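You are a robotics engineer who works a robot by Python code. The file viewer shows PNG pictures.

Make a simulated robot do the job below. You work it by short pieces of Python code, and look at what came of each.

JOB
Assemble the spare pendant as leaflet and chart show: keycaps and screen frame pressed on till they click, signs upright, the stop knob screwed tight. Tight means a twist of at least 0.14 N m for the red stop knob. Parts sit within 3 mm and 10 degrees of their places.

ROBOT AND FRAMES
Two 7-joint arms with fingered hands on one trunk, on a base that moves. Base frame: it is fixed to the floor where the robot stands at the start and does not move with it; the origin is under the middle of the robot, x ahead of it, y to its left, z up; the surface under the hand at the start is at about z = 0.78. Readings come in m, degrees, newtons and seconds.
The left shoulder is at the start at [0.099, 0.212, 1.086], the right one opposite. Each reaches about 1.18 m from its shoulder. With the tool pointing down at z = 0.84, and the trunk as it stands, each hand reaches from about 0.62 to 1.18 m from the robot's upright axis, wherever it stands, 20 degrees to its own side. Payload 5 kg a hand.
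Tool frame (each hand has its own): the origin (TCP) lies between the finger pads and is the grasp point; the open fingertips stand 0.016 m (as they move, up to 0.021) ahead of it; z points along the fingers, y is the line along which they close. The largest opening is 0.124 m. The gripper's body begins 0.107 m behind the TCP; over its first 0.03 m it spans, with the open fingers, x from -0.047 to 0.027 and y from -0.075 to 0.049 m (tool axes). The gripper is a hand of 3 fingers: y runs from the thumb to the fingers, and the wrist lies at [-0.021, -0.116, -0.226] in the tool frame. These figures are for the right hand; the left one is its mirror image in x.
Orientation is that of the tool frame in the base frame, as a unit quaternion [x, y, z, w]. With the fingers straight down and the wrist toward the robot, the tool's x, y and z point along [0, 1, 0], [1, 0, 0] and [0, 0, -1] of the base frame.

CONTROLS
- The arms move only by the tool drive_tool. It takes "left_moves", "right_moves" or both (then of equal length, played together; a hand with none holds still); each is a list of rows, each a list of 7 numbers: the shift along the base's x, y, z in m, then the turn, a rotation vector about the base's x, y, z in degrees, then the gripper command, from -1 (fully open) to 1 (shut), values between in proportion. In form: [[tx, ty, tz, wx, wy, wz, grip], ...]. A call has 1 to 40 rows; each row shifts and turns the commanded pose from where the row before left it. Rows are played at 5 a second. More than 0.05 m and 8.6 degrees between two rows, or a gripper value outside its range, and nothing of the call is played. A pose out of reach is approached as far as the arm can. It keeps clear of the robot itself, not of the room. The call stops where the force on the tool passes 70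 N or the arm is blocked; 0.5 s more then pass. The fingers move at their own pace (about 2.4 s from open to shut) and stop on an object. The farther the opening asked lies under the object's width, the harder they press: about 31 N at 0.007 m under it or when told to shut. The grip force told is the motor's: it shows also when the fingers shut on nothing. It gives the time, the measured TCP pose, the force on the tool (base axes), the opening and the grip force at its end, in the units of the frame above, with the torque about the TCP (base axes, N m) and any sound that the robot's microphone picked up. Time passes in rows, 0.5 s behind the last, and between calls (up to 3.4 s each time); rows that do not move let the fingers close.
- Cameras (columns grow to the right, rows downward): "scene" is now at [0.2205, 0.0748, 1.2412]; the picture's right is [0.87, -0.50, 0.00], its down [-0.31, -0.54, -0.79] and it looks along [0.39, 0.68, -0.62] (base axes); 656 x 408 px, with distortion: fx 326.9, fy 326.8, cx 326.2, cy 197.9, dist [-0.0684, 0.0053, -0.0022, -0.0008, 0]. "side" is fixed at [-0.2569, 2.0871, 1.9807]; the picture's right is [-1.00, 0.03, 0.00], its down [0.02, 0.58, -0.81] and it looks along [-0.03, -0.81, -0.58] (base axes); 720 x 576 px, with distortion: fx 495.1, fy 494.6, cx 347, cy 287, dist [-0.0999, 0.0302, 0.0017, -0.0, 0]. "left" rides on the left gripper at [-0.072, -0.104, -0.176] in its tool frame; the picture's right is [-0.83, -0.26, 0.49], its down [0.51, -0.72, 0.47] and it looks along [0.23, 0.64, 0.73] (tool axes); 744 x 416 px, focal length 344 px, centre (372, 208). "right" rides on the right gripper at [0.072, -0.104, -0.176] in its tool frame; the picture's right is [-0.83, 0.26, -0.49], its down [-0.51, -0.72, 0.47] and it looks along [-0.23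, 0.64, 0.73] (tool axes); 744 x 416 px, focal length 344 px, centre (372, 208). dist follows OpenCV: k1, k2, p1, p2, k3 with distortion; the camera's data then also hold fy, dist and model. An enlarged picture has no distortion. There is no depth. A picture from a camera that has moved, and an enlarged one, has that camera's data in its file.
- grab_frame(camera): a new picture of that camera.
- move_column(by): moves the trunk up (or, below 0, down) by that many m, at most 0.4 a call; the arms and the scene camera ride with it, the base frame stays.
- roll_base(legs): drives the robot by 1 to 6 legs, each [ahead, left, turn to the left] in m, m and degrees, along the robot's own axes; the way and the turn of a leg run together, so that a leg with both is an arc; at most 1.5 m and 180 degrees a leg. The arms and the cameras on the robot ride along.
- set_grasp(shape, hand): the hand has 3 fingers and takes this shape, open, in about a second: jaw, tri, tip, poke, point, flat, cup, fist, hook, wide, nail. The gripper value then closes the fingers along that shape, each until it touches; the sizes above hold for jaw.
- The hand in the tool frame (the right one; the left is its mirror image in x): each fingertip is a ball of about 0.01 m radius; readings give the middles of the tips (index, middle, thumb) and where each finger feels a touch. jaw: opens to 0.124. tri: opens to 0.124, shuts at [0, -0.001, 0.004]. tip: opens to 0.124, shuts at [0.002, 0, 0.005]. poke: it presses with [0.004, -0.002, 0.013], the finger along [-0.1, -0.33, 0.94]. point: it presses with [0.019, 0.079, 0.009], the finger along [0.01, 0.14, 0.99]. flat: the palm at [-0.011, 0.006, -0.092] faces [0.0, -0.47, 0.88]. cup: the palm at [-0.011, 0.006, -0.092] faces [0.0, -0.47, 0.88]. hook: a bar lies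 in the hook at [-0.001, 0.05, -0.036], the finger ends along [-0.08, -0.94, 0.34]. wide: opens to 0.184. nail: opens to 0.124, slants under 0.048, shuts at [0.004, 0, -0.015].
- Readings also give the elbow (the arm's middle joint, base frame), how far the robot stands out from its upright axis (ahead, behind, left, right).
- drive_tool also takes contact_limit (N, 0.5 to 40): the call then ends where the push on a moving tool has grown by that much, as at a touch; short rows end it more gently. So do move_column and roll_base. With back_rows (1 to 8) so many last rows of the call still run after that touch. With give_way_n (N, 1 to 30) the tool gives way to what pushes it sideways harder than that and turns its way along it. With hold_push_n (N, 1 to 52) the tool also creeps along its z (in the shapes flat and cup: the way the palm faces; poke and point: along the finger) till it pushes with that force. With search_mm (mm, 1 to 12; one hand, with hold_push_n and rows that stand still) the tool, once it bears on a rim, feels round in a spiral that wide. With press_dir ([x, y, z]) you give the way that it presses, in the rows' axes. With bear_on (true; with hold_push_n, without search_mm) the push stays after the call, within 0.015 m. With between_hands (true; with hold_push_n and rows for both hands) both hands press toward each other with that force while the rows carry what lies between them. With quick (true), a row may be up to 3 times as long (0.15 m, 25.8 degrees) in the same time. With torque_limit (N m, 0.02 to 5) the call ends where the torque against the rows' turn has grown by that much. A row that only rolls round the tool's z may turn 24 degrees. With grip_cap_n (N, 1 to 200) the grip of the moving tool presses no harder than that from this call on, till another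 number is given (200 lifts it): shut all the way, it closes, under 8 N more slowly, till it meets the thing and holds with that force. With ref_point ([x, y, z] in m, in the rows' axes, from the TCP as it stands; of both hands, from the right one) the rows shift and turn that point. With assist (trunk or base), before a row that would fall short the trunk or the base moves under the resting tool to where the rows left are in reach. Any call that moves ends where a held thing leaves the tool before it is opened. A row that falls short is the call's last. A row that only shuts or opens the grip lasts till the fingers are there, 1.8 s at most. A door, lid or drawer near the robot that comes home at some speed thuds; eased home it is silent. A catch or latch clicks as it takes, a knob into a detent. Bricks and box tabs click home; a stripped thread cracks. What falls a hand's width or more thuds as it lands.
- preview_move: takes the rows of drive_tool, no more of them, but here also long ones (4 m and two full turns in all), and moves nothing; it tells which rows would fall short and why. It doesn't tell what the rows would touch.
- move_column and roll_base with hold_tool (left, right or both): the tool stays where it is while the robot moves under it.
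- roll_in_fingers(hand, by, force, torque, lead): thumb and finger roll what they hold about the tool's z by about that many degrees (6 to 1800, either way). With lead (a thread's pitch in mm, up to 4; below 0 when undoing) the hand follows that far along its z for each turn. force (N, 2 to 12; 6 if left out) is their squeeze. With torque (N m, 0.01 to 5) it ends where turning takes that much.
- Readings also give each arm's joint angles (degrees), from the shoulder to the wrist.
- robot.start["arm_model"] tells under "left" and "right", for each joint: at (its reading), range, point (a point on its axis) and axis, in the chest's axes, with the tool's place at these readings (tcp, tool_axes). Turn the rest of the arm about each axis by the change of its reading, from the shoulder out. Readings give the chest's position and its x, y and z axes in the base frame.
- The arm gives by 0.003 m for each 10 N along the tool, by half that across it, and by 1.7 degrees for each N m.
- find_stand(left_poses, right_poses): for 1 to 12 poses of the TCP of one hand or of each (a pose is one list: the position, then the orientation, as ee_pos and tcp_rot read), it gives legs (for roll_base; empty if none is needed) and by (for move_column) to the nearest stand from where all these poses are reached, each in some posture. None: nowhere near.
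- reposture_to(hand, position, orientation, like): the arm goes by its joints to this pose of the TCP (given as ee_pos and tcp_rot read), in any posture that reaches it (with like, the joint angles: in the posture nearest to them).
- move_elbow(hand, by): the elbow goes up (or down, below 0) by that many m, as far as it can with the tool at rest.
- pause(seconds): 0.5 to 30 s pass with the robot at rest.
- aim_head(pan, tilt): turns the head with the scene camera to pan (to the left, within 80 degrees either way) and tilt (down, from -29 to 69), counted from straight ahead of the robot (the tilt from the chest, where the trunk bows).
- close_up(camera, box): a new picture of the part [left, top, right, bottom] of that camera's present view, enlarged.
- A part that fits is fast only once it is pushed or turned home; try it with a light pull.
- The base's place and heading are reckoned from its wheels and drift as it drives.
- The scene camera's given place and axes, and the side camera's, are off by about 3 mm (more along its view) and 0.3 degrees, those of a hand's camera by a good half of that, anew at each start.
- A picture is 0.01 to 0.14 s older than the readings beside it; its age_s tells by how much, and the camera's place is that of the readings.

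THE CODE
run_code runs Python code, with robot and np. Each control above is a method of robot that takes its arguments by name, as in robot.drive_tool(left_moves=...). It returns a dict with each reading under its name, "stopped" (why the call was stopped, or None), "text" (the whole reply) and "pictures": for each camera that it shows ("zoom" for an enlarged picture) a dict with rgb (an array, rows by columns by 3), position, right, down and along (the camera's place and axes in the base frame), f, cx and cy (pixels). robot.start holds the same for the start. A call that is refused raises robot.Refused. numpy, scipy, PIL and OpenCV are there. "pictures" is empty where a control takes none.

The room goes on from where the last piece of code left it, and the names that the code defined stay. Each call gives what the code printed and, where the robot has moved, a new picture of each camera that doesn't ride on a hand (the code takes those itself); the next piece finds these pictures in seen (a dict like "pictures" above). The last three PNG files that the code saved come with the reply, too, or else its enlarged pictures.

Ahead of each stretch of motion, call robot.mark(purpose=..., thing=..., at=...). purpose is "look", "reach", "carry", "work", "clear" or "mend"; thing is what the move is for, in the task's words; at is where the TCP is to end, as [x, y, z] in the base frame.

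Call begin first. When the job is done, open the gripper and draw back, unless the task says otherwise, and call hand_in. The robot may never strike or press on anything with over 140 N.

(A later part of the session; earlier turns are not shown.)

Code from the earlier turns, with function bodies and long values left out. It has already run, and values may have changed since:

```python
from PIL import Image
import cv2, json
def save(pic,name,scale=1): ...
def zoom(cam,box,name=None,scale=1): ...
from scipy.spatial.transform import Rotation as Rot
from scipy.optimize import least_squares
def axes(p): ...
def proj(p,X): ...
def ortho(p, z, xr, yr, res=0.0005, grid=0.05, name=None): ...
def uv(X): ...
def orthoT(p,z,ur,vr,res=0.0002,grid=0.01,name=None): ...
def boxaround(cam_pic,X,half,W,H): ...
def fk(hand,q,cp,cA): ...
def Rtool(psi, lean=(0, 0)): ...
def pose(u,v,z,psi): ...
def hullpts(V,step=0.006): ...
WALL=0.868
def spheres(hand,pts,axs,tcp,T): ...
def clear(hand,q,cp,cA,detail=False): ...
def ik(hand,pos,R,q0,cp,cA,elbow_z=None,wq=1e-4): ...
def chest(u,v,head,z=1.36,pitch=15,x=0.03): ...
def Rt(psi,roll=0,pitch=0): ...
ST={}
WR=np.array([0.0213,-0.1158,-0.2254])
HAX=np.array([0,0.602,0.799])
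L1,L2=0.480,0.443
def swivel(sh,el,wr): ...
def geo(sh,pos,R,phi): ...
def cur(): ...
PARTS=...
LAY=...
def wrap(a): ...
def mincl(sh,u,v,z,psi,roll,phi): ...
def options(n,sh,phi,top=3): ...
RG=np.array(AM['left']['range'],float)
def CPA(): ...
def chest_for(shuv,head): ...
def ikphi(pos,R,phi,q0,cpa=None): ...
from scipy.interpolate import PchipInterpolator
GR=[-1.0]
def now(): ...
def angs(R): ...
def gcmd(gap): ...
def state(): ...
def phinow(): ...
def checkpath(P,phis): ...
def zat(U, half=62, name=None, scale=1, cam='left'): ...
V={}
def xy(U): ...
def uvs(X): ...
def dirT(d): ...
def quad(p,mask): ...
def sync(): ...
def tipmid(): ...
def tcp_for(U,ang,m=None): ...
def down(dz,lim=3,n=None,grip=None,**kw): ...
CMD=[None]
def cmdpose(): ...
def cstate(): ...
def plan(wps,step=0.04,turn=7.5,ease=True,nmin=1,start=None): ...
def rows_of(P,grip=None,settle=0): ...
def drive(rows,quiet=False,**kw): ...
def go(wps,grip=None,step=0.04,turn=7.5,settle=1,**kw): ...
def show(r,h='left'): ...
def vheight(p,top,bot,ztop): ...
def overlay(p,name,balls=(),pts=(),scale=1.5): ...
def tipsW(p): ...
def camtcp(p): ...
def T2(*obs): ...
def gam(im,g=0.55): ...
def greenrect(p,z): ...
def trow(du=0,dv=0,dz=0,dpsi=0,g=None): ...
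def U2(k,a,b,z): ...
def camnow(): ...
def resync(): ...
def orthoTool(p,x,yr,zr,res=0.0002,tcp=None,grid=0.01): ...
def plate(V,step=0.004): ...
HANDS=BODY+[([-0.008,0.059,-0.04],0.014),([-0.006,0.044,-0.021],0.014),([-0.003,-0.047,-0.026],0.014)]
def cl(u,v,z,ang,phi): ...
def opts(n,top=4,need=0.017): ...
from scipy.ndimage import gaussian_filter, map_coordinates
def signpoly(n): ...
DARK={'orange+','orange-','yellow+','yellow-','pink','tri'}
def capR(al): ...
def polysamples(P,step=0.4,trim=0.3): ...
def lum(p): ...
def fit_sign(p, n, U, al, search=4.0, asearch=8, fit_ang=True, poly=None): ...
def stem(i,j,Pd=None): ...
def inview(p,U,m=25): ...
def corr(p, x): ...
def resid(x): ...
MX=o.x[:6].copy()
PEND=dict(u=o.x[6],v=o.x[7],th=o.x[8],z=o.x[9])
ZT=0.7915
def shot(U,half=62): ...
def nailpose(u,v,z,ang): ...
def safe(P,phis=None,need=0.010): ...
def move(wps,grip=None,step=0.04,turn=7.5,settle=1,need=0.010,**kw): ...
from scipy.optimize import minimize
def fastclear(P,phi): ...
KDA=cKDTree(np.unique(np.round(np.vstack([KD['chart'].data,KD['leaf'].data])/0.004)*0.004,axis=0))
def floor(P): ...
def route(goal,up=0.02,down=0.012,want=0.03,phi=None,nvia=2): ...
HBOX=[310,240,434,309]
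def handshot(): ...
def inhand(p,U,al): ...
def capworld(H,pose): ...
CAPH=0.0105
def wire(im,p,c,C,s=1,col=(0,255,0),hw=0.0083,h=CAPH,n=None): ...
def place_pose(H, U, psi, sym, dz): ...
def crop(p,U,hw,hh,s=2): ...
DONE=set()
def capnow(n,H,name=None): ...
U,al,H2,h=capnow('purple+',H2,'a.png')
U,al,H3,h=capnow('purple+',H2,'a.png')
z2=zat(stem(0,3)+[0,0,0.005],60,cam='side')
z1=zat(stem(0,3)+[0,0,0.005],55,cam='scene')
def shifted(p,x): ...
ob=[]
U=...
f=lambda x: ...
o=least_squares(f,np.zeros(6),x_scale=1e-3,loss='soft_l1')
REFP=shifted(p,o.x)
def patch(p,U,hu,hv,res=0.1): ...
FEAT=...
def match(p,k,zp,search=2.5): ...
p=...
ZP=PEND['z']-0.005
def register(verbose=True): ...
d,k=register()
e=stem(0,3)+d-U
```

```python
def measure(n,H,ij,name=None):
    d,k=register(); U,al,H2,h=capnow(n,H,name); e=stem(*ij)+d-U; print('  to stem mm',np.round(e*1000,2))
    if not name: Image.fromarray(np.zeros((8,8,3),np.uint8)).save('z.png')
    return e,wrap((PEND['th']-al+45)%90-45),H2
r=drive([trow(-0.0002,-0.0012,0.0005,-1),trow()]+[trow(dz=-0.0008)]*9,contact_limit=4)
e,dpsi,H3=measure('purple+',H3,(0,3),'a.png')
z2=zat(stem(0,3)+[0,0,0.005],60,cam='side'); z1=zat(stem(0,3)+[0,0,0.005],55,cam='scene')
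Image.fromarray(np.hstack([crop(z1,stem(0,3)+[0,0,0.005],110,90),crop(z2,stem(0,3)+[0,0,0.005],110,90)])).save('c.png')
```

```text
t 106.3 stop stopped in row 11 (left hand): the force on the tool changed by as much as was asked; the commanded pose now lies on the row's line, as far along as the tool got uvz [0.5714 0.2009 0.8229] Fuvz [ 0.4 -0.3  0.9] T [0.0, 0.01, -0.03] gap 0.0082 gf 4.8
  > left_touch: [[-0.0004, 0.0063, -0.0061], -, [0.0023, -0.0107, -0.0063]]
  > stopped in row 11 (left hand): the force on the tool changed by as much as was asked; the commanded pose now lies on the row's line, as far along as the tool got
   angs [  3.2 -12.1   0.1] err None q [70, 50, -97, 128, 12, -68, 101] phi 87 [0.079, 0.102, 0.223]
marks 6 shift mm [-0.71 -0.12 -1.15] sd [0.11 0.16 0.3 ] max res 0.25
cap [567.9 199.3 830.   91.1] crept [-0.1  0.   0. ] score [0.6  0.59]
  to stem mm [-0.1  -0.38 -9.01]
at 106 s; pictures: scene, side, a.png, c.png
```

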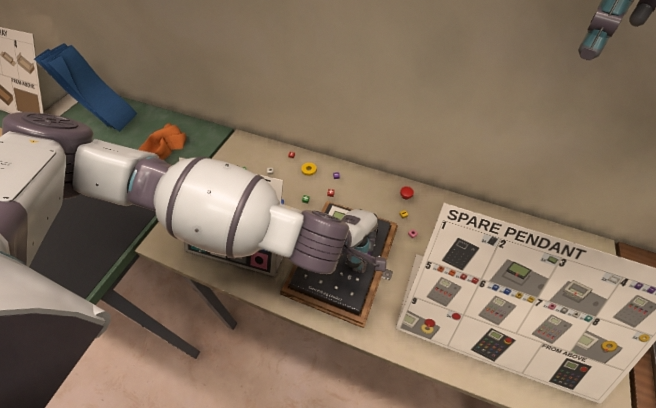

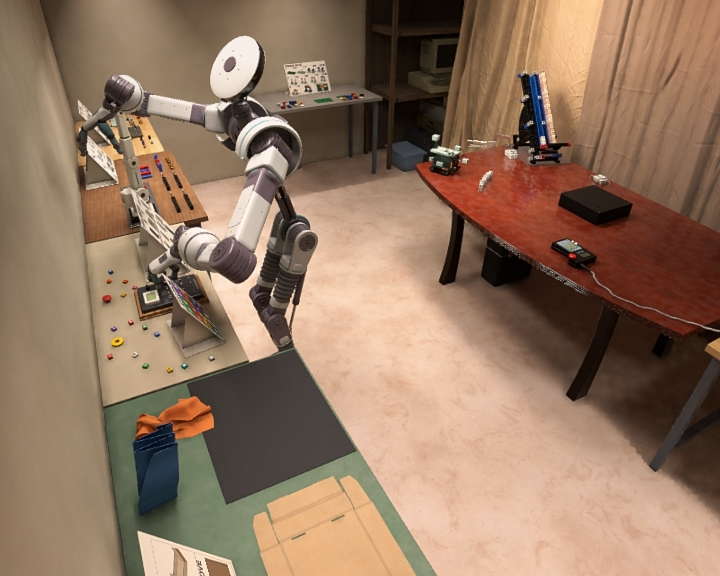

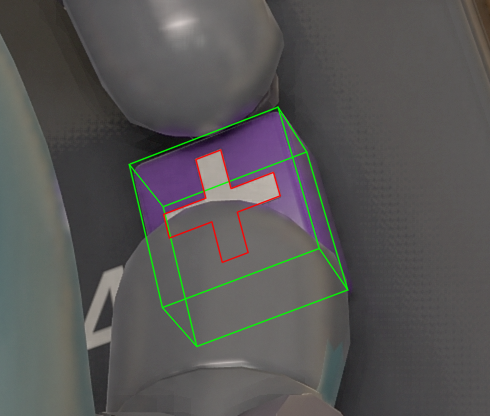

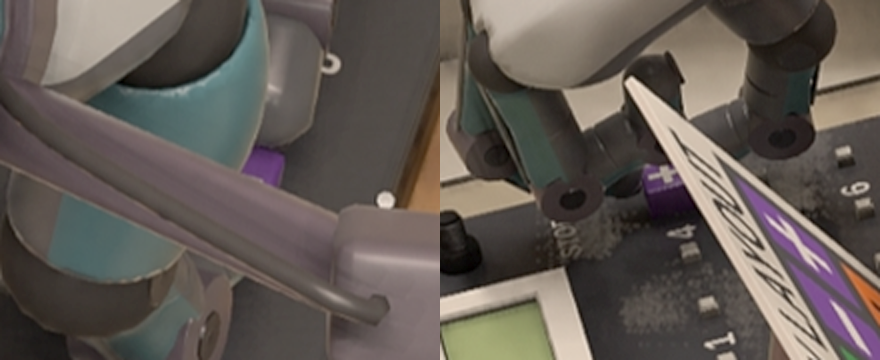

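```python
r=drive([trow()]*5,hold_push_n=12,press_dir=[0,0,-1],grip_cap_n=8)
e,dpsi,H4=measure('purple+',H3,(0,3),'a.png')
```

```text
t 107.4 stop None uvz [0.5722 0.2006 0.8206] Fuvz [ 0.9  0.4 11.8] T [-0.01, 0.08, -0.02] gap 0.0098 gf 8.2
  > left_mean force: [-0.17, -0.04, 8.36]
  > left_touch: [[0.0002, 0.0055, -0.0075], -, [0.0014, -0.0119, -0.0071]]
  > right_mean force: [0.13, -0.05, -0.12]
  > heard: snap
   angs [  3.2 -12.2   0.1] err None q [70, 50, -97, 128, 11, -68, 101] phi 87 [0.079, 0.103, 0.223]
marks 7 shift mm [-0.09  1.18 -0.1 ] sd [0.1  0.15 0.27] max res 0.22
cap [569.1 200.5 828.7  92.9] crept [ 0.4  0.4 -0.1] score [0.61 0.61]
  to stem mm [-0.6  -0.3  -6.62]
at 107 s; pictures: scene, side, a.png
```

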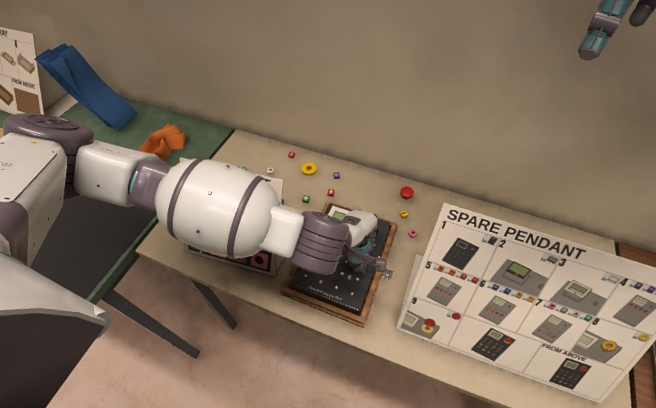

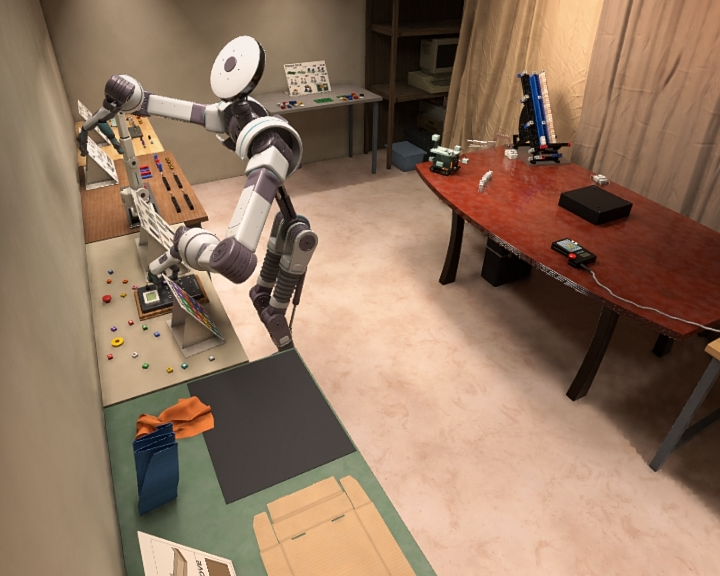

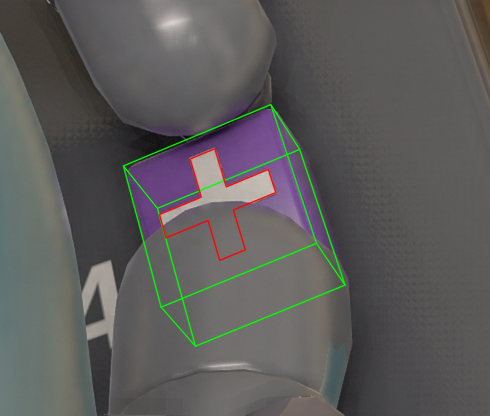

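```python
r=drive([trow(dz=0.003),trow(dz=0.0018),trow(),trow()],grip_cap_n=4,quiet=True)
e,dpsi,H5=measure('purple+',H4,(0,3))
```

```text
t 108.7 stop None uvz [0.572  0.2005 0.8211] Fuvz [-0.7 -1.2  2.4] T [-0.02, 0.01, -0.01] gap 0.0093 gf 4.1
  > left_mean force: [-0.14, -0.27, 3.01]
  > left_touch: [[-0.0006, 0.0064, -0.0067], -, [0.0012, -0.0105, -0.0063]]
  > right_mean force: [0.23, 0.08, 0.14]
marks 7 shift mm [-0.27  1.29  0.21] sd [0.11 0.16 0.28] max res 0.3
cap [568.9 200.5 829.2  92.5] crept [-0.1  0.1  0. ] score [0.61 0.61]
  to stem mm [-0.6  -0.15 -6.82]
at 109 s; pictures: scene, side, z.png
```

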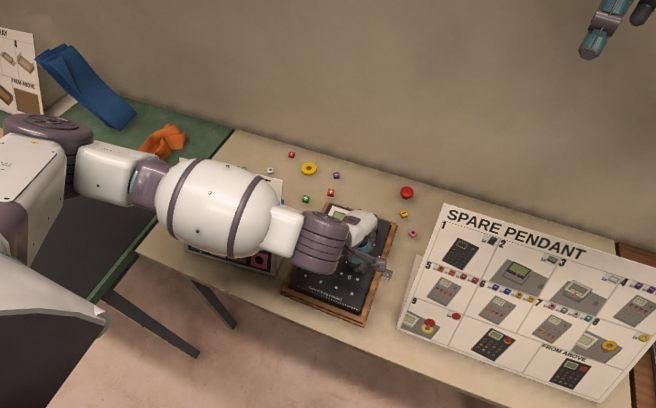

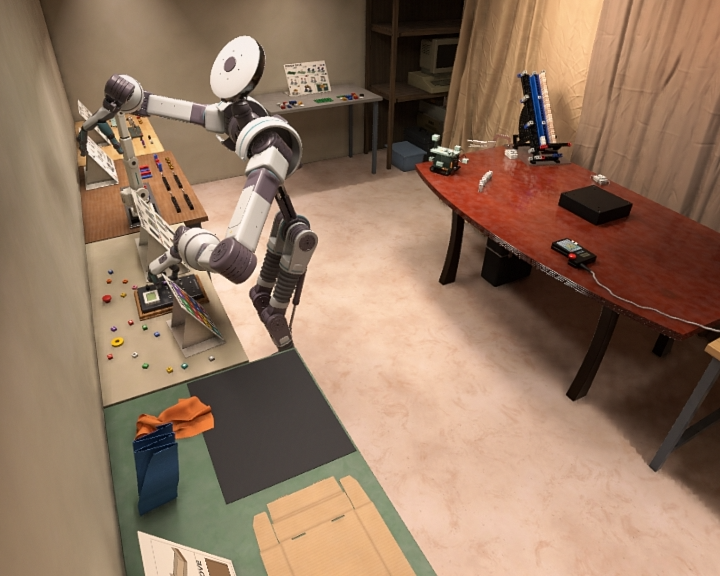

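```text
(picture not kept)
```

```python
r=drive([trow(dz=0.0027),trow(),trow()],quiet=True)
e,dpsi,H5=measure('purple+',H5,(0,3))
```

```text
t 109.4 stop None uvz [0.5735 0.2014 0.8237] Fuvz [ 0.1  0.6 -1.2] T [0.01, -0.02, 0.01] gap 0.0088 gf 4.1
  > left_mean force: [-0.11, -0.3, -2.44]
  > left_touch: [[0.0003, 0.005, -0.0066], -, [0.0017, -0.0116, -0.0053]]
  > right_mean force: [-0.19, -0.35, 0.45]
marks 6 shift mm [-0.08  0.36 -0.44] sd [0.11 0.16 0.28] max res 0.15
cap [568.6 199.2 830.1  92.2] crept [-0.5 -1.2  0.1] score [0.59 0.59]
  to stem mm [-0.11  0.16 -8.34]
at 109 s; pictures: scene, side, z.png
```

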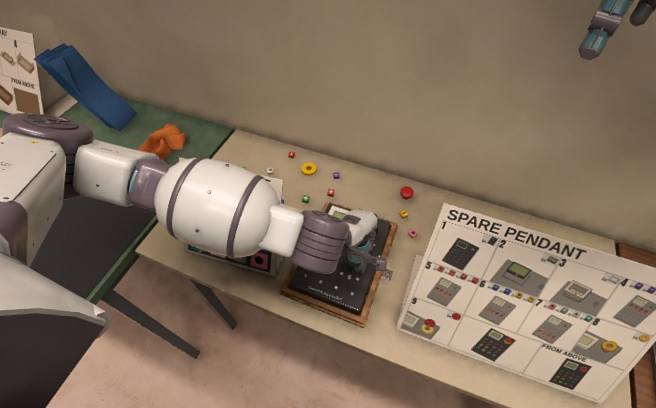

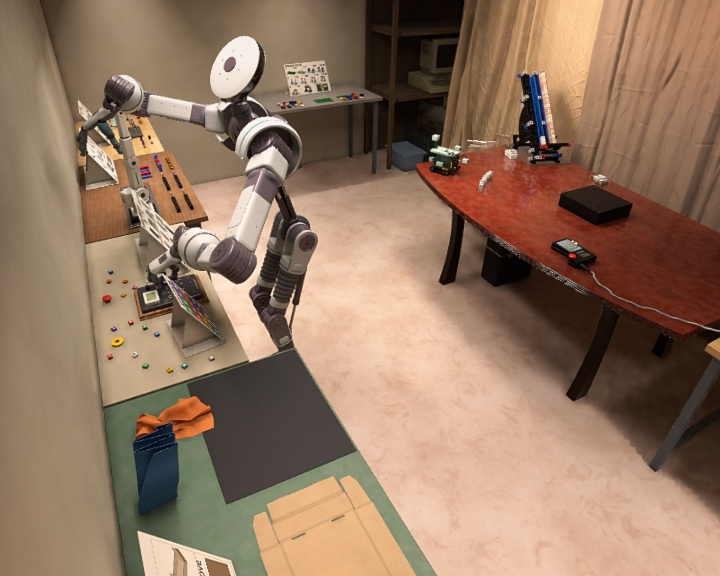

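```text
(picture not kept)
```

```python
DONE.add((0,3))
def jac(q,cp,cA):
    pts,axs,tcp,T=fk('left',q,cp,cA); return np.vstack([np.cross(axs,tcp-pts).T,axs.T]),tcp,T,pts
def simulate(q0,P,w=np.ones(7),sub=2,lam=0.02,k0=0.0,qr=None,ow=1.0):
    cp,cA=CPA(); q=np.array(q0,float); Q=[]; _,t0,T0,_=jac(q,cp,cA); prev=np.r_[uvs(t0),angs(T0)]
    for wp in P:
        for s_ in range(1,sub+1):
            x=prev+(np.array(wp)-prev)*s_/sub; pos,R=xy(x[:3]),Rt(*x[3:])
            for it in range(3):
                J,t,T,pts=jac(q,cp,cA); e=np.r_[pos-t,ow*Rot.from_matrix(R@T.T).as_rotvec()]; Jw=J*w; Jw[3:]*=ow
                Ji=Jw.T@np.linalg.inv(Jw@Jw.T+lam**2*np.eye(6)); dq=Ji@e
                if k0 and it==0: dq+=(np.eye(7)-Ji@Jw)@(k0*np.radians(qr-q))
                q=np.clip(q+np.degrees(dq*w),RG[:,0],RG[:,1])
        prev=np.array(wp); Q.append(q.copy())
    return np.array(Q)
def phiof(q): pts=fk('left',q,*CPA())[0]; return swivel(pts[1],pts[3],pts[5])
def startof(q): _,t,T,_=jac(np.array(q,float),*CPA()); return np.r_[uvs(t),angs(T)]
LOG=[([0.4,48.4,43.5,132.5,61.7,-95.2,9.8],[[0.77,0.65,1.0,-74.4,20,0]],[39.5,54.1,-4.2,86.5,85.3,-81.2,-79]),
([89,65,-103,70,139,-40,-108],[[0.77,0.56,0.92,-55,21,0.4],[0.70,0.36,0.93,15,21,0.4],[0.645,0.285,0.90,75,21,0.4],[0.64,0.28,0.875,90,21,0.4]],[101,27,-115,96,87,-104,153]),
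([101,42,-116,112,35,-46,73],[[0.734,0.115,0.873,-54.5,-9,0],[0.742,-0.021,0.822,-53,-15.5,0],[0.729,-0.035,0.811,-51.5,-12,0]],[99,15,-122,86,73,-18,36]),
([96,16,-119,85,74,-20,32],[[0.717,0.003,0.838,-52.6,-27.8,0],[0.638,0.121,0.866,-25,-19,0],[0.571,0.2,0.849,2.6,-12,0],[0.571,0.2,0.837,2.6,-12,0]],[72,51,-97,129,13,-68,100]),
([78,36,-95,112,44,-113,172],[[0.636,0.283,0.860,88,-10,0.7],[0.637,0.283,0.878,45,-4,0.7],[0.636,0.283,0.853,0.3,0,0.7]],[94,51,-115,124,24,-65,95])]
for w,lam in ((np.ones(7),0.02),(np.ones(7),0.1),(np.array([1,1,1,1,2,2,2.]),0.02),(np.array([1,1,1,1,.5,.5,.5]),0.02)):
    print(w,lam,[(round(phiof(a)),round(phiof(simulate(a,plan(wp,start=startof(a)),w,lam=lam)[-1])),round(phiof(b))) for a,wp,b in LOG])
a,wp,b=LOG[3]; Q=simulate(a,plan(wp,start=startof(a))); print([round(phiof(q)) for q in Q]); print(np.round(Q[:,4:]).astype(int).tolist())
```

```text
[1. 1. 1. 1. 1. 1. 1.] 0.02 [(45, 50, 51), (110, 94, 107), (106, 145, 113), (109, 91, 87), (84, 103, 103)]
[1. 1. 1. 1. 1. 1. 1.] 0.1 [(45, 50, 51), (110, 94, 107), (106, 137, 113), (109, 89, 87), (84, 103, 103)]
[1. 1. 1. 1. 2. 2. 2.] 0.02 [(45, 51, 51), (110, 94, 107), (106, 111, 113), (109, 102, 87), (84, 95, 103)]
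[1.  1.  1.  1.  0.5 0.5 0.5] 0.02 [(45, 51, 51), (110, 151, 107), (106, 133, 113), (109, 76, 87), (84, 120, 103)]
[110, 103, 99, 107, 116, 104, 99, 96, 94, 92, 91, 91]
[[87, -18, 21], [105, -23, 2], [111, -27, -5], [101, -18, 12], [62, -12, 58], [46, -26, 69], [36, -36, 78], [28, -45, 86], [22, -53, 93], [18, -61, 99], [15, -69, 105], [13, -68, 105]]
at 109 s; pictures: none, as the robot has not moved
```

```python
def route(goal,up=0.02,down=0.012,want=0.03,phi=None,nvia=2,start=None):
    phi=phi or phinow(); s=cstate() if start is None else np.array(start,float); g=np.array(goal,float); sh=cur()[0][1]
    a=s.copy(); a[2]+=up; b=g.copy(); b[2]+=down
    pre=[a] if up>0 else []; post=[b,g] if down>0 else [g]
    v0=np.array([a+(b-a)*(i+1)/(nvia+1) for i in range(nvia)]); v0[:,2]=np.maximum(v0[:,2],floor(v0)+0.003)
    sc=np.array([0.03,0.03,0.03,12,3.5]); 
    def W(x): v=v0.copy(); v[:,:5]+=x.reshape(nvia,5)*sc; return pre+list(v)+post
    def cost(x):
        w=W(x); Wm=np.array([s]+w); dl=np.linalg.norm(np.diff(Wm[:,:3],axis=0),axis=1)/0.04; da=np.linalg.norm(np.diff(Wm[:,3:],axis=0),axis=1)/7.5
        t=np.r_[0,np.cumsum(np.maximum(dl,da)+1e-6)]; P=PchipInterpolator(t,Wm)(np.linspace(0,t[-1],28)); c=fastclear(P,phi,sh)
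        far=np.minimum(np.linalg.norm(P[:,:2]-s[:2],axis=1),np.linalg.norm(P[:,:2]-g[:2],axis=1)); low=np.maximum(0,floor(P)-P[:,2])*np.clip((far-0.004)/0.04,0,1)
        return np.hypot(dl,da*0.7).sum()+((np.maximum(0,want-c)/0.006)**2).sum()*0.5+((low/0.004)**2).sum()*0.3+0.25*(x@x)
    o=minimize(cost,np.zeros(nvia*5),method='L-BFGS-B',options=dict(maxiter=30,eps=0.03))
    return W(o.x)
def fastclear(P,phi,sh=None):
    sh=cur()[0][1] if sh is None else sh; P=np.asarray(P)
    R=(Rot.from_matrix(Rtool(0))*Rot.from_euler('ZYX',np.c_[-P[:,3],P[:,4],P[:,5]],degrees=True)).as_matrix(); pos=xy(P[:,:3])
    wr=pos+R@WR; dv=wr-sh; d=np.linalg.norm(dv,axis=1,keepdims=True); nn=dv/d; dd=np.minimum(d,L1+L2-0.005)
    a=(L1**2-L2**2+dd*dd)/(2*dd); h=np.sqrt(L1**2-a*a); dn=np.array([0,0,-1.])+nn*nn[:,2:]; dn/=np.linalg.norm(dn,axis=1,keepdims=True); lf=np.cross(nn,dn)
    ph=np.radians(np.reshape(phi,(-1,1)))
    el=sh+a*nn+h*(np.cos(ph)*dn+np.sin(ph)*lf); f=(el-wr)/L2; a6=np.cross(f,R@HAX); a6/=np.linalg.norm(a6,axis=1,keepdims=True)+1e-9
    C=[wr+f*t for t in(0.07,0.12,0.17,0.22,0.27,0.35)]+[wr+a6*t for t in(-.025,0,.025)]+[pos+R@np.array(c) for c,_ in HANDS]
    Rr=np.array([.055,.075,.084,.08,.062,.07,.049,.049,.049]+[r_ for _,r_ in HANDS]); U=uvs(np.stack(C,1))
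    D=np.minimum(KDA.query(U,distance_upper_bound=0.13)[0],WALL+0.004-U[...,0])-Rr
    return np.minimum(D.min(1),(d[:,0]-0.335))
def dense(P,start=None):
    W=np.vstack([cstate() if start is None else start,P]); return np.vstack([(W[:-1]+W[1:])/2,P]).reshape(2,len(P),6).transpose(1,0,2).reshape(-1,6)
def foresee(P):
    D=dense(P); Q=simulate(ST['left_joint angles'],D,sub=1); ph=np.array([phiof(q) for q in Q]); p0=phinow()
    c=np.minimum(fastclear(D,ph),fastclear(D,np.minimum(ph,p0)-6))
    print('rows',len(P),'phi now %.0f sim'%p0,np.round(ph[1::4]).astype(int),'clear mm',np.round(c[1::2]*1000).astype(int),'min',round(c.min()*1000),'q end',np.round(Q[-1]).astype(int))
    return c.min(),ph[-1]
def relocate(n,pics):
    u,v,al,sym=PARTS[n]; out=[]
    for k in pics:
        p=corr(V[k],MX); o=fit_sign(p,n,[u,v,ZT],al,search=7,fit_ang=n not in('pink','teal'))
        if o is not None: print(n,k,o)
for n in('purple-','green+','green-','red+','red-','blue-','yellow+','tri'): relocate(n,['grp1'] + (['pk0'] if n in('purple-','red+','green+','blue-') else []))
wps=route(nailpose(0.799,0.363,0.835,(-60,12,0)),up=0.015,down=0,phi=95); print(np.round(wps,3)); foresee(plan(wps))
print([ (phi,fastclear(np.array([nailpose(0.799,0.363,0.789,(-60,12,0))]),phi).round(3)) for phi in(95,105,115,125)])
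```

```text
purple- grp1 [ 0.7986  0.3628 31.3511  0.5782  0.3     0.4591]
purple- pk0 [ 0.8     0.3619 29.4904  0.8058  0.9286  0.2645]
green+ grp1 [0.6883 0.4075 6.0572 0.5409 0.5893 0.2674]
green+ pk0 [0.6884 0.4098 6.4124 0.5047 0.5268 0.2455]
green- grp1 [ 0.7164  0.6216 54.5784  0.7422  0.8571  0.2536]
red+ grp1 [ 0.734   0.3527 11.5996  0.4618  0.4464  0.2818]
red+ pk0 [ 0.7346  0.3547 11.9015  0.6667  0.6964  0.3732]
red- grp1 [ 0.8248  0.5191 97.5265  0.596   0.3857  0.1562]
blue- grp1 [  0.6527   0.4686 105.863    0.706    0.5857   0.484 ]
blue- pk0 [  0.6542   0.4663 125.2056   0.4215   0.2      0.4886]
yellow+ grp1 [ 0.6435  0.6793 16.3103  0.8723  1.     -0.1539]
tri grp1 [  0.7433   0.548  117.739    0.799    0.4819  -0.363 ]
[[  0.572   0.201   0.843   3.214 -12.175   0.074]
 [  0.648   0.255   0.868 -18.349  -4.114   0.049]
 [  0.727   0.31    0.868 -40.254   3.968   0.025]
 [  0.803   0.365   0.83  -60.     12.      0.   ]]
rows 11 phi now 87 sim [ 87  92  97 102 110 115] clear mm [101 130  74  56  46  46  42  39  28  15  11] min 11 q end [ 102   49 -122   92   88  -17  -21]
[(95, array([0.003])), (105, array([0.021])), (115, array([0.021])), (125, array([0.021]))]
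at 109 s; pictures: none, as the robot has not moved
```

```python
OPEN=gcmd(0.024)
def release(n):
    robot.mark(purpose='clear',thing=n+' keycap',at=[float(x) for x in xy(cstate()[:3]+[0,0,0.015])])
    r=robot.drive_tool(left_moves=[trow(dz=-0.0006,g=gcmd(0.015))]); GR[0]=gcmd(0.015); ST.update({k:v for k,v in r.items() if k not in('pictures','text')})
    if 'heard' in r['text']: print([l for l in r['text'].split('\n') if 'heard' in l])
    avgsync()
def avgsync():
    t,R=camnow(); CMD[0]=((t+now()[0])/2,R); return cstate()
def travel(wps,grip=None,step=0.04,settle=1,need=0.008,**kw):
    P=plan(wps,step); c,ph=foresee(P); assert c>=need,'too close'
    if grip is not None: grip=[GR[0]]*2+[grip]*(len(P)-2)
    rows=rows_of(P,grip,settle); t=robot.preview_move(left_moves=rows[:40])['text']; assert 'every row' in t,t
    return drive(rows,**kw)
PARTS['purple-']=(0.7995,0.3622,29.6,180)
release('purple plus')
robot.mark(purpose='reach',thing='purple minus keycap',at=[float(x) for x in xy([0.7995,0.362,0.785])])
wps[-1]=np.array(nailpose(0.7995,0.3622,0.835,(-60.4,12,0)))
r=travel(wps,OPEN)
z1=zat(stem(0,3)+[0.01,0.02,0.005],55,cam='scene'); save(z1,'a.png')
save(robot.grab_frame(camera='left')['pictures']['left'],'b.png')
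```

```text
rows 11 phi now 87 sim [ 87  92  97 102 110 115] clear mm [100 129  76  57  47  46  42  39  28  15  11] min 11 q end [ 102   49 -122   92   89  -17  -23]
t 113.6 stop None uvz [0.8035 0.3632 0.8294] Fuvz [-0.7  0.2  0.3] T [-0.01, -0.04, 0.0] gap 0.0238 gf 0.0
   angs [-60.4  12.   -0.1] err [-0.1 -0.7 -0.6] q [101, 49, -121, 91, 88, -17, -22] phi 114 [0.048, 0.302, 0.018]
at 114 s; pictures: scene, side, a.png, b.png
```

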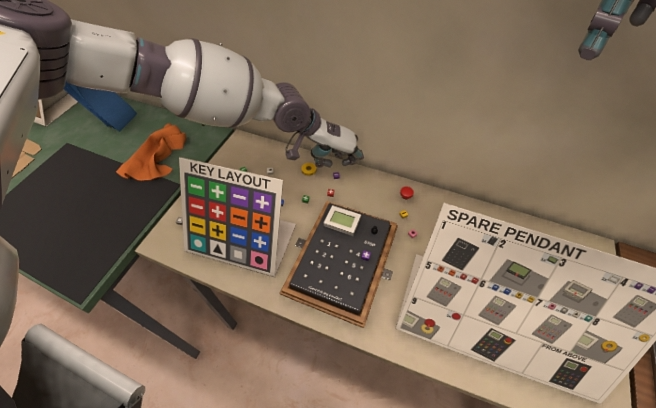

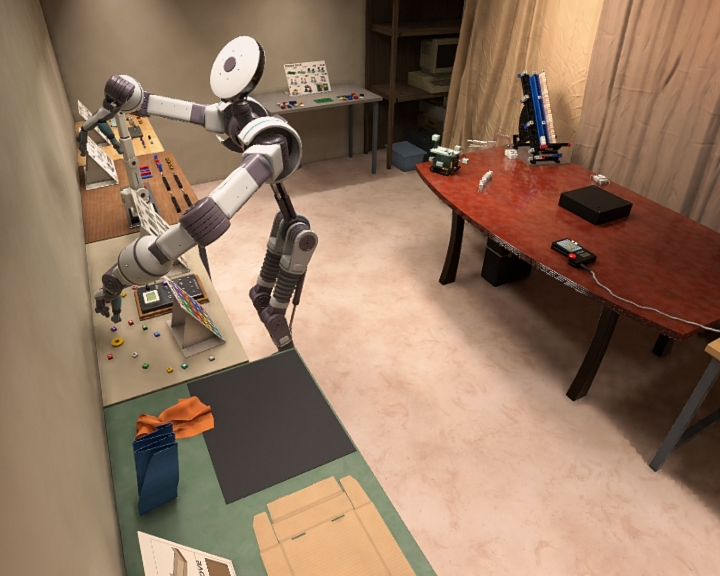

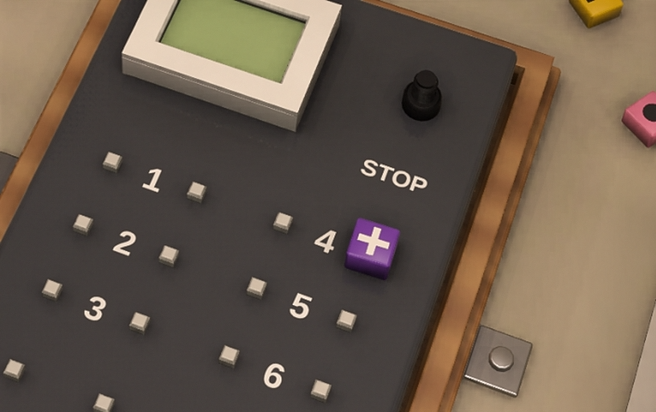

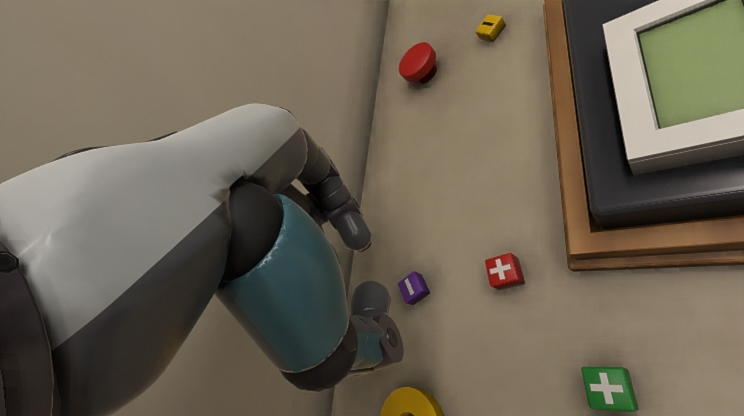

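```python
NM=np.array([-0.0035,-0.002,-0.0058])
def blank(): Image.fromarray(np.zeros((8,8,3),np.uint8)).save('z.png')
def locate(n,search=5,store=True,asearch=8):
    u,v,al,sym=PARTS[n]; p=shot([u,v,ZT],62); o=fit_sign(p,n,[u,v,ZT],al,search=search,asearch=asearch,fit_ang=n not in('pink','teal'))
    print(n,np.round([o[0]*1000,o[1]*1000,o[2]],1),'score',o[3:5].round(2))
    if store and o[3]>0.5: PARTS[n]=(o[0],o[1],o[2],sym)
    return o,p
def grasp(n,A,d=0.0027,force=5):
    u,v,al,sym=PARTS[n]; A=list(A); A[0]+=wrap((al-A[0]+45)%90-45)
    t,R=camnow(); s=avgsync(); off=uvs(CMD[0][0])-uvs(t)     # cap was located in the camera's own pose
    w=np.array(nailpose(u+off[0],v+off[1],ZT-d,A)); w1=w.copy(); w1[2]+=0.012
    P=plan([w1,w] if s[2]>w1[2]+0.008 else [w],step=0.016); c=fastclear(P,phinow()).min(); assert c>0.006,c
    r=drive(rows_of(P,None,1),quiet=True)
    for it in range(2):
        o,p=locate(n,3,False); t,R=p['raw']; zs=[uvs(t)[2],state()[2]]; dz=np.mean(zs)-uvs(t)[2]
        cap=xy([o[0],o[1],ZT]); ray_=cap-p['position']; cap=p['position']+ray_*(ZT-dz-p['position'][2])/ray_[2]
        e=uvs(cap)-uvs(t+R@NM)-[0,0,d]; ex=(R.T@dirT(e)); print('  off mm',np.round(e*1000,1),'tool',np.round(ex*1000,1))
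        if it or (abs(ex[0])<0.0016 and abs(ex[1])<0.003 and abs(e[2])<0.0011): break
        r=drive([trow(*e),trow()],quiet=True)
    r=drive([trow(g=1.0)],grip_cap_n=force,quiet=True)
    h0=handshot(); t,R=h0['raw']; zs+=[uvs(t)[2],state()[2]]; zc=ZT-(np.mean(zs)-uvs(t)[2])
    o=fit_sign(h0,n,[o[0],o[1],zc],o[2],search=4,fit_ang=n not in('pink','teal')); H=inhand(h0,[o[0],o[1],zc],o[2])
    print('  held',np.round(H[0]*1000,1),'angle',o[2].round(1),'score',o[3:5].round(2),'z samples',np.round(np.array(zs)*1000,1))
    Image.fromarray(np.hstack([gam(p['rgb'][:,130:620],0.7),wire(gam(h0['rgb'],0.7),h0,t+R@H[0],R@H[1],n=n)[:,130:620]])).save('a.png')
    assert 0.005<r['left_finger_gap']<0.014
    avgsync(); return H
for n in('red+','green+','purple-'): locate(n)
H=grasp('purple-',(-60,12,0))
```

```text
red+ [735.1 353.7  12.3] score [0.99 1.  ]
green+ [689.4 408.3   6.2] score [0.99 1.  ]
purple- [798.6 362.9  31.7] score [1. 1.]
t 114.8 stop None uvz [0.8021 0.3631 0.7863] Fuvz [ 0.1 -0.  -0.2] T [-0.04, 0.01, 0.0] gap 0.0238 gf 0.0
purple- [800.3 361.1  32.1] score [0.97 0.94]
  off mm [ 2.2 -0.7 -2.8] tool [0.9 1.8 3.1]
t 115.3 stop None uvz [0.8044 0.364  0.7839] Fuvz [-0.3 -0.3  0.6] T [-0.02, 0.0, 0.0] gap 0.0238 gf 0.1
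purple- [798.3 363.1  31.8] score [0.98 0.96]
  off mm [-1.1 -0.2  0.4] tool [-1.  -0.4 -0.6]
t 116.8 stop None uvz [0.8041 0.3639 0.7842] Fuvz [0.2 0.5 0.9] T [-0.01, 0.04, -0.02] gap 0.0084 gf 5.4
  > left_mean force: [-0.02, 0.05, 0.37]
  > left_touch: [[-0.0002, 0.006, -0.0059], -, [0.0014, -0.0112, -0.0051]]
  > right_mean force: [0.14, 0.01, -0.06]
  held [-3.9 -4.4 -8.9] angle 27.2 score [0.5  0.46] z samples [783.  783.9 783.2 784.2]
at 117 s; pictures: scene, side, a.png
```

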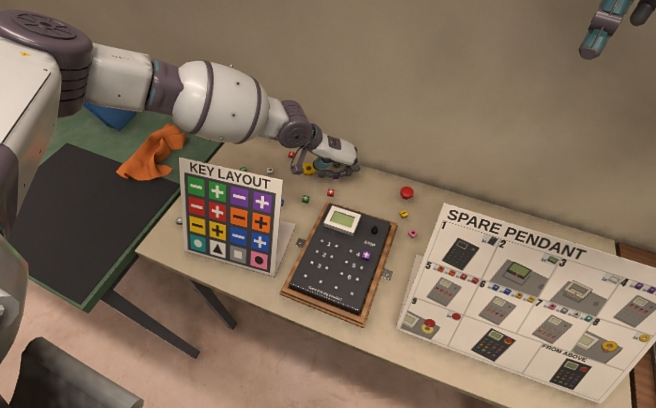

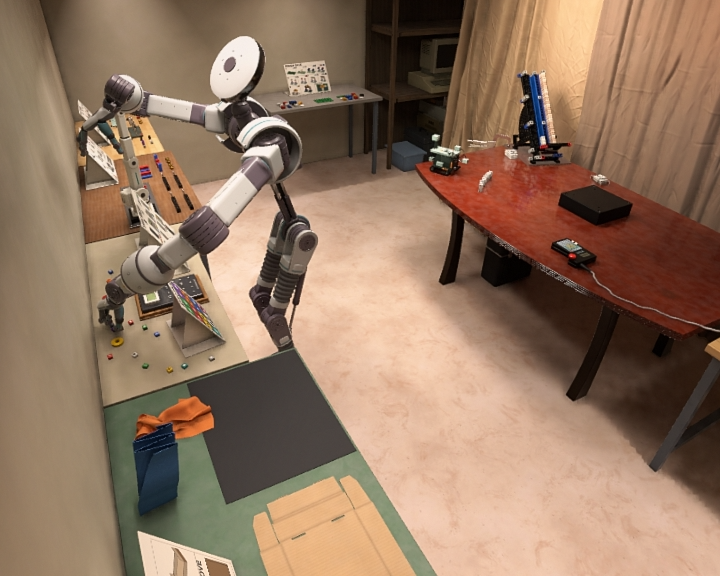

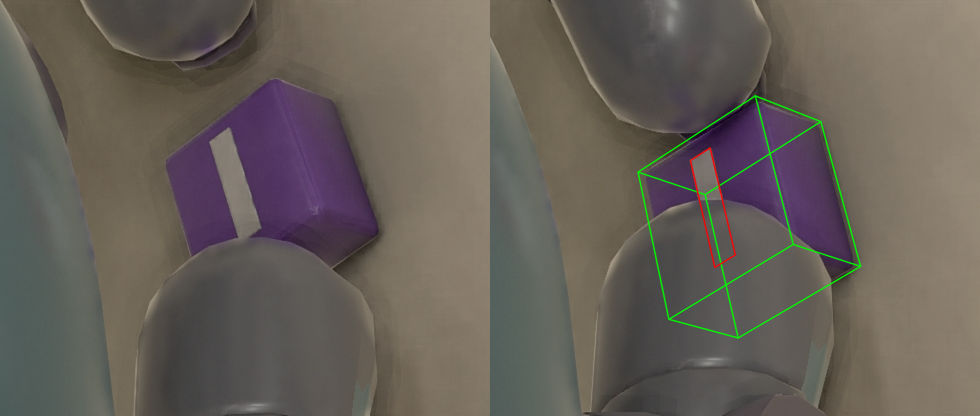

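```python
def IJ(n): return next((i,j) for i in range(4) for j in range(4) if LAY[i][j]==n)
def nice(n): return n.replace('+',' plus').replace('-',' minus').replace('tri','white triangle')+' keycap'
def carry(n,H,psi,hover=0.006,phi=None,go_=True,want=0.03):
    ij=IJ(n); goal=place_pose(H,stem(*ij),psi,PARTS[n][3],CAPH+0.001+hover)
    wps=route(goal,up=0.016,down=0.016,phi=phi,want=want); print(np.round(wps,3)[1:-2],np.round(goal,4))
    if not go_: foresee(plan(wps,0.035)); return wps
    robot.mark(purpose='carry',thing=nice(n),at=[float(x) for x in xy(goal[:3])])
    w0=cstate(); w0[2]+=0.004
    r=travel(wps,step=0.035,settle=2)
    return measure(n,H,ij,'a.png')
wps=carry('purple-',H,-90,go_=False)
print(fastclear(np.array([np.array(wps[-1])-[0,0,0.012,0,0,0]]),105),checkpath([np.array(wps[-1])-[0,0,0.012,0,0,0]],(95,105)))
```

```text
[[  0.734   0.318   0.872 -68.262  11.15    0.394]
 [  0.651   0.273   0.87  -76.228  12.17    0.394]] [  0.5745   0.2312   0.8317 -85.273   12.2427   0.3943]
rows 11 phi now 114 sim [113 111 110 108 107 107] clear mm [19 32 30 29 30 43 39 39 47 37 27] min 19 q end [  96   54 -119  121   57  -24   -9]
[0.0194] {95: {'chart': (0.018, 'wrist', 0), 'leaf': (0.081, 'hand', 0), 'wall': (0.259, 'wrist', 0)}, 105: {'chart': (0.02, 'wrist', 0), 'leaf': (0.081, 'hand', 0), 'wall': (0.258, 'wrist', 0)}}
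at 117 s; pictures: none, as the robot has not moved
```

```python
n='purple-'
robot.mark(purpose='carry',thing=nice(n),at=[float(x) for x in xy(wps[-1][:3])])
r=travel(wps,step=0.035,settle=2)
e,dpsi,H2=measure(n,H,IJ(n),'a.png'); print(dpsi)
def outside(U,name='c.png',hw=110,hh=80):
    z2=zat(U,60,cam='side'); z1=zat(U,54,cam='scene'); Image.fromarray(np.hstack([crop(z1,U+np.array([0,-0.004,0]),hw+40,hh),crop(z2,U,hw-30,hh)])).save(name)
outside(stem(*IJ(n))+[0,0,0.01])
```

```text
rows 11 phi now 114 sim [113 111 110 108 107 107] clear mm [19 32 30 29 30 43 39 39 47 37 27] min 19 q end [  96   54 -119  121   57  -24   -9]
t 119.6 stop None uvz [0.5761 0.2291 0.8314] Fuvz [0.1 0.6 0. ] T [0.0, -0.01, -0.02] gap 0.0084 gf 4.8
  > left_mean force: [0.3, -0.03, -0.44]
  > left_touch: [[-0.0006, 0.0062, -0.0055], -, [0.0024, -0.0111, -0.0057]]
  > right_mean force: [0.06, -0.09, -0.45]
   angs [-85.2  12.2   0.3] err [ 1.6 -2.  -0.3] q [95, 53, -118, 120, 57, -24, -9] phi 107 [0.034, 0.078, 0.254]
marks 17 shift mm [-0.03  0.4  -0.4 ] sd [0.05 0.06 0.13] max res 0.44
cap [569.6 231.1 838.3  -0.1] crept [-0.3  0.1 -0.1] score [0.47 0.44]
  to stem mm [ -1.22   4.35 -16.59]
0.35126952959558366
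at 120 s; pictures: scene, side, a.png, c.png
```

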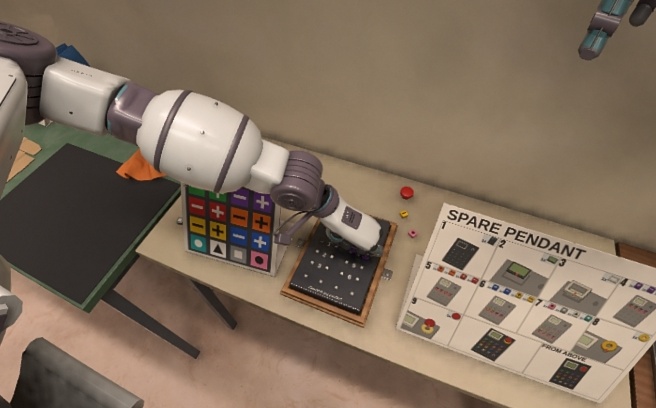

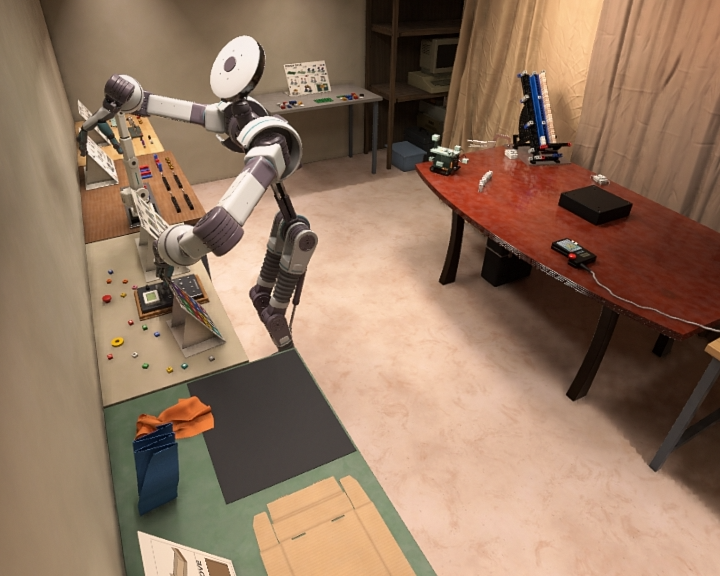

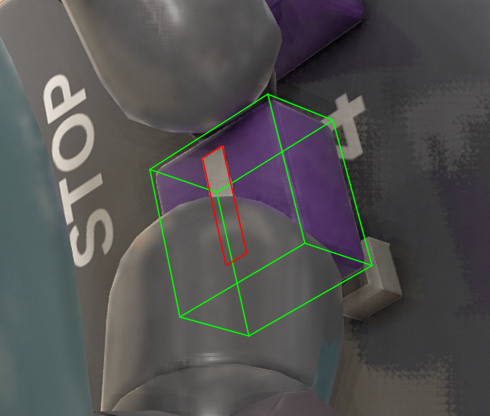

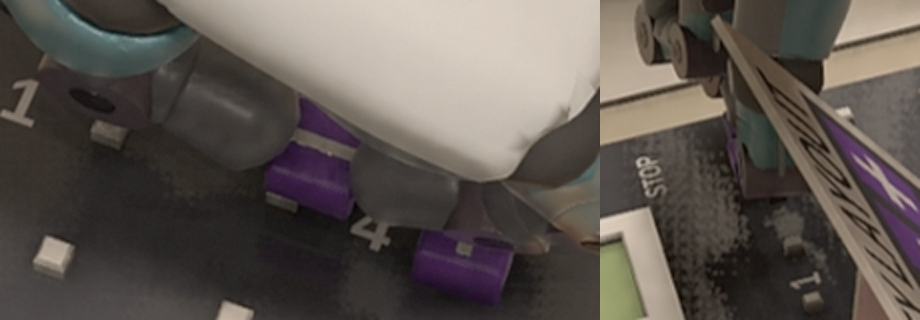

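```python
DEPTH=0.0008
def measure(n,H,ij,name='a.png'):
    d,k=register(); U,al,H2,h=capnow(n,H,name); c=uvs(h['position']); U=U+(U-c)/(c[2]-U[2])*DEPTH
    e=stem(*ij)+d-U; dpsi=(PEND['th']-al+45)%90-45; print('  to stem mm',np.round(e*1000,2),'turn',round(dpsi,1))
    return e,dpsi,H2
e,dpsi,H2=measure(n,H2,IJ(n))
robot.mark(purpose='work',thing=nice(n),at=[float(x) for x in xy(stem(*IJ(n)))])
r=drive([trow(e[0],e[1],e[2]+0.0135,dpsi),trow(),trow()],quiet=True)
e,dpsi,H2=measure(n,H2,IJ(n))
r=drive([trow(e[0],e[1],-0.0005)]+[trow(dz=-0.001)]*11,contact_limit=3.5,quiet=True)
e,dpsi,H2=measure(n,H2,IJ(n))
outside(stem(*IJ(n))+[0,0,0.005])
```

```text
marks 17 shift mm [-0.03  0.4  -0.4 ] sd [0.05 0.06 0.13] max res 0.45
cap [569.6 229.4 838.3   0. ] crept [-0.1  1.7 -0. ] score [0.47 0.46]
  to stem mm [ -1.8    6.55 -15.79] turn 0.2
t 120.4 stop None uvz [0.5745 0.2357 0.8288] Fuvz [ 0.4  0.4 -0.4] T [0.01, -0.02, 0.01] gap 0.0084 gf 5.1
  > left_mean force: [0.23, 0.18, 0.16]
  > left_touch: [[0.0004, 0.0066, -0.0056], -, [0.0028, -0.0114, -0.0054]]
  > right_mean force: [0.25, 0.13, 0.07]
marks 19 shift mm [-0.14  1.03  0.54] sd [0.04 0.06 0.13] max res 0.49
cap [567.6 232.3 837.2  -0.1] crept [-0.4  4.9 -0.1] score [0.47 0.44]
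  to stem mm [  0.05   4.28 -13.67] turn 0.3
t 122.2 stop stopped in row 7 (left hand): the force on the tool changed by as much as was asked; the commanded pose now lies on the row's line, as far along as the tool got uvz [0.5739 0.2421 0.8256] Fuvz [-0.5  1.1  0.7] T [-0.03, -0.04, 0.01] gap 0.0083 gf 5.4
  > left_touch: [[-0.0012, 0.0062, -0.0065], -, [0.0016, -0.0111, -0.0063]]
  > stopped in row 7 (left hand): the force on the tool changed by as much as was asked; the commanded pose now lies on the row's line, as far along as the tool got
marks 20 shift mm [-0.03  0.81  0.11] sd [0.04 0.06 0.12] max res 0.35
cap [567.8 236.8 833.3   2.1] crept [0.8 0.4 0.2] score [0.49 0.49]
  to stem mm [ -0.06  -0.42 -10.24] turn -1.9
at 122 s; pictures: scene, side, a.png, c.png
```

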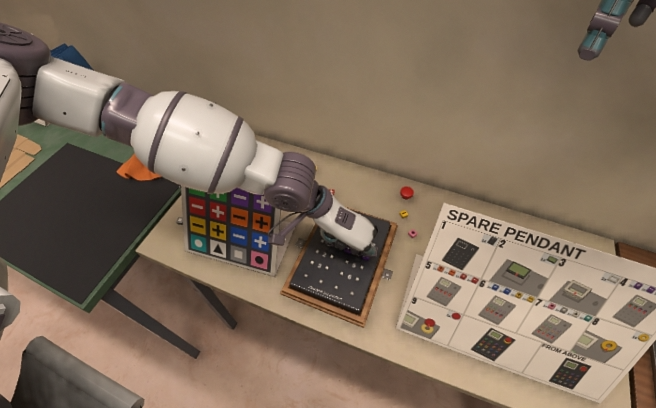

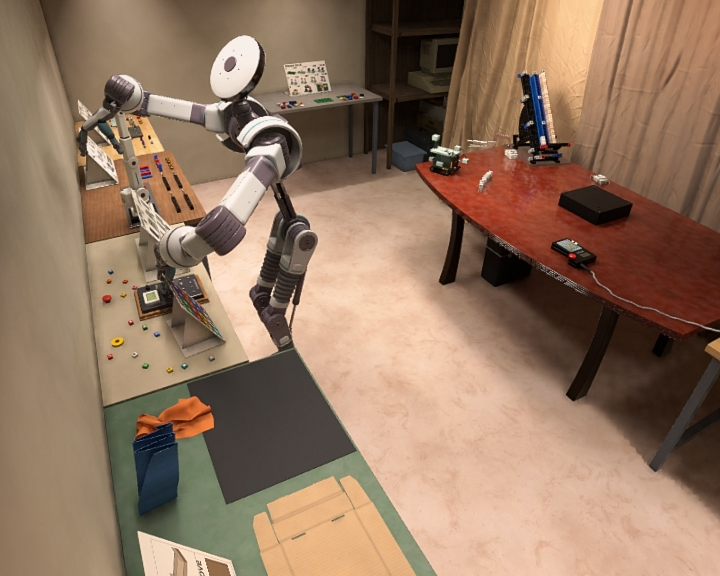

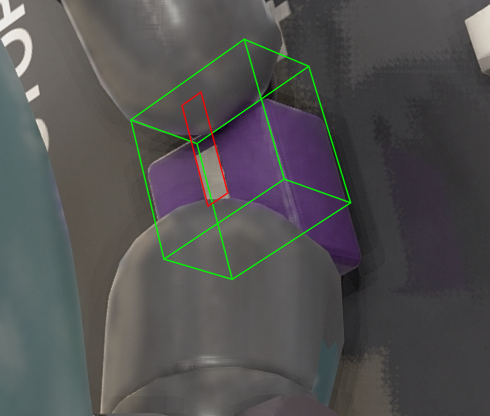

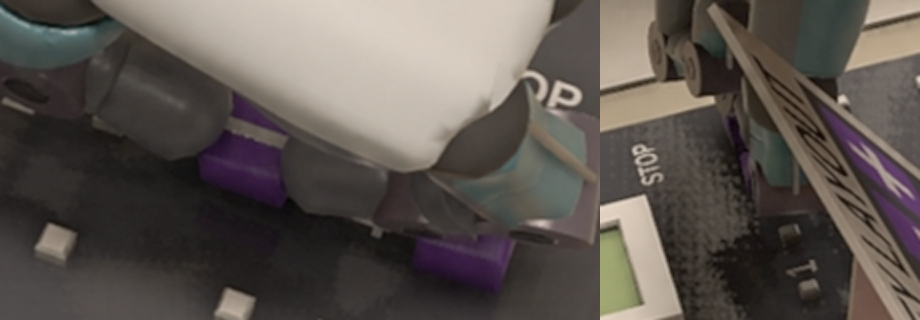

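```python
import inspect
THUMB=np.array([(232,416),(236,300),(254,243),(292,205),(325,193),(358,190),(392,195),(428,212),(462,250),(478,290),(480,416)],np.int32)
TM=np.zeros((416,744),np.uint8); cv2.fillPoly(TM,[THUMB],1)
def fit_sign(p,n,U,al,search=4.0,asearch=8,fit_ang=True,poly=None):
    res=0.1; half=9+search; g=np.arange(-half,half+1e-6,res); X,Y=np.meshgrid(g,g,indexing='ij')
    G=xy(np.stack([U[0]+X/1000,U[1]+Y/1000,np.full_like(X,U[2])],-1)); q=proj(p,G)-0.5
    I=map_coordinates(lum(p),[q[...,1],q[...,0]],order=1,cval=np.nan); ok=np.isfinite(I)
    if ok.mean()<0.3: return None
    I=np.where(ok,I,np.nanmean(I)); I=np.log(I+15)
    vis=1-map_coordinates(p['occ'].astype(float),[q[...,1],q[...,0]],order=0) if 'occ' in p else 1
    pts,nr=polysamples(signpoly(n) if poly is None else poly,step=0.25); pol=1 if n in DARK else -1
    def grads(s): return gaussian_filter(I,s,order=(1,0))*s*vis,gaussian_filter(I,s,order=(0,1))*s*vis
    def T(P,a): a=np.radians(a); return np.c_[P[:,0]*np.sin(a)+P[:,1]*np.cos(a),-P[:,0]*np.cos(a)+P[:,1]*np.sin(a)]
    gx,gy=grads(2.5); best=(-9,)
    sh=np.arange(-search,search+1e-6,0.2); SX,SY=[a.ravel() for a in np.meshgrid(sh,sh,indexing='ij')]
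    for a in (np.arange(al-asearch,al+asearch+.1,2) if fit_ang else [al]):
        P=T(pts,a); N=T(nr,a); i=np.round((P[None,:,0]+SX[:,None]+half)/res).astype(int); j=np.round((P[None,:,1]+SY[:,None]+half)/res).astype(int)
        sc=np.tanh(pol*(gx[i,j]*N[:,0]+gy[i,j]*N[:,1])/0.08).mean(1); k=sc.argmax()
        if sc[k]>best[0]: best=(sc[k],SX[k],SY[k],a)
    x=np.array(best[1:]); gx,gy=grads(1.2); ts=np.arange(-0.6,0.601,0.03)
    for it in range(2):
        P=T(pts,x[2])+x[:2]; N=T(nr,x[2]); Q=P[:,None]+N[:,None]*ts[None,:,None]; c=[(Q[...,0]+half)/res,(Q[...,1]+half)/res]
        d=pol*(map_coordinates(gx,c,order=1)*N[:,:1]+map_coordinates(gy,c,order=1)*N[:,1:]); k=d.argmax(1); m=d.max(1); good=(m>0.35*np.percentile(m,85))&(k>0)&(k<len(ts)-1)
        E=P+N*ts[k][:,None]
        def f(y): return np.r_[(((E-T(pts,y[2] if fit_ang else al)-y[:2])*N).sum(1)-y[3])[good],y[3]*0.5,(y[2]-x[2])*0.002]
        o=least_squares(f,np.r_[x,0],loss='cauchy',f_scale=0.08); x=o.x[:3]
    return np.array([U[0]+x[0]/1000,U[1]+x[1]/1000,x[2],best[0],good.mean(),o.x[3]])
def handshot():
    p=zoom('left',HBOX); p['tcp']=now(); p['occ']=TM; return corr(p,MX)
e,dpsi,H2=measure(n,H,IJ(n))
```

```text
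marks 18 shift mm [-0.03  0.83  0.13] sd [0.04 0.07 0.13] max res 0.36
cap [567.6 243.1 833.3   1.6] crept [0.3 0.7 0.1] score [0.44 0.42]
  to stem mm [  0.18  -6.76 -10.23] turn -1.4
at 122 s; pictures: a.png
```

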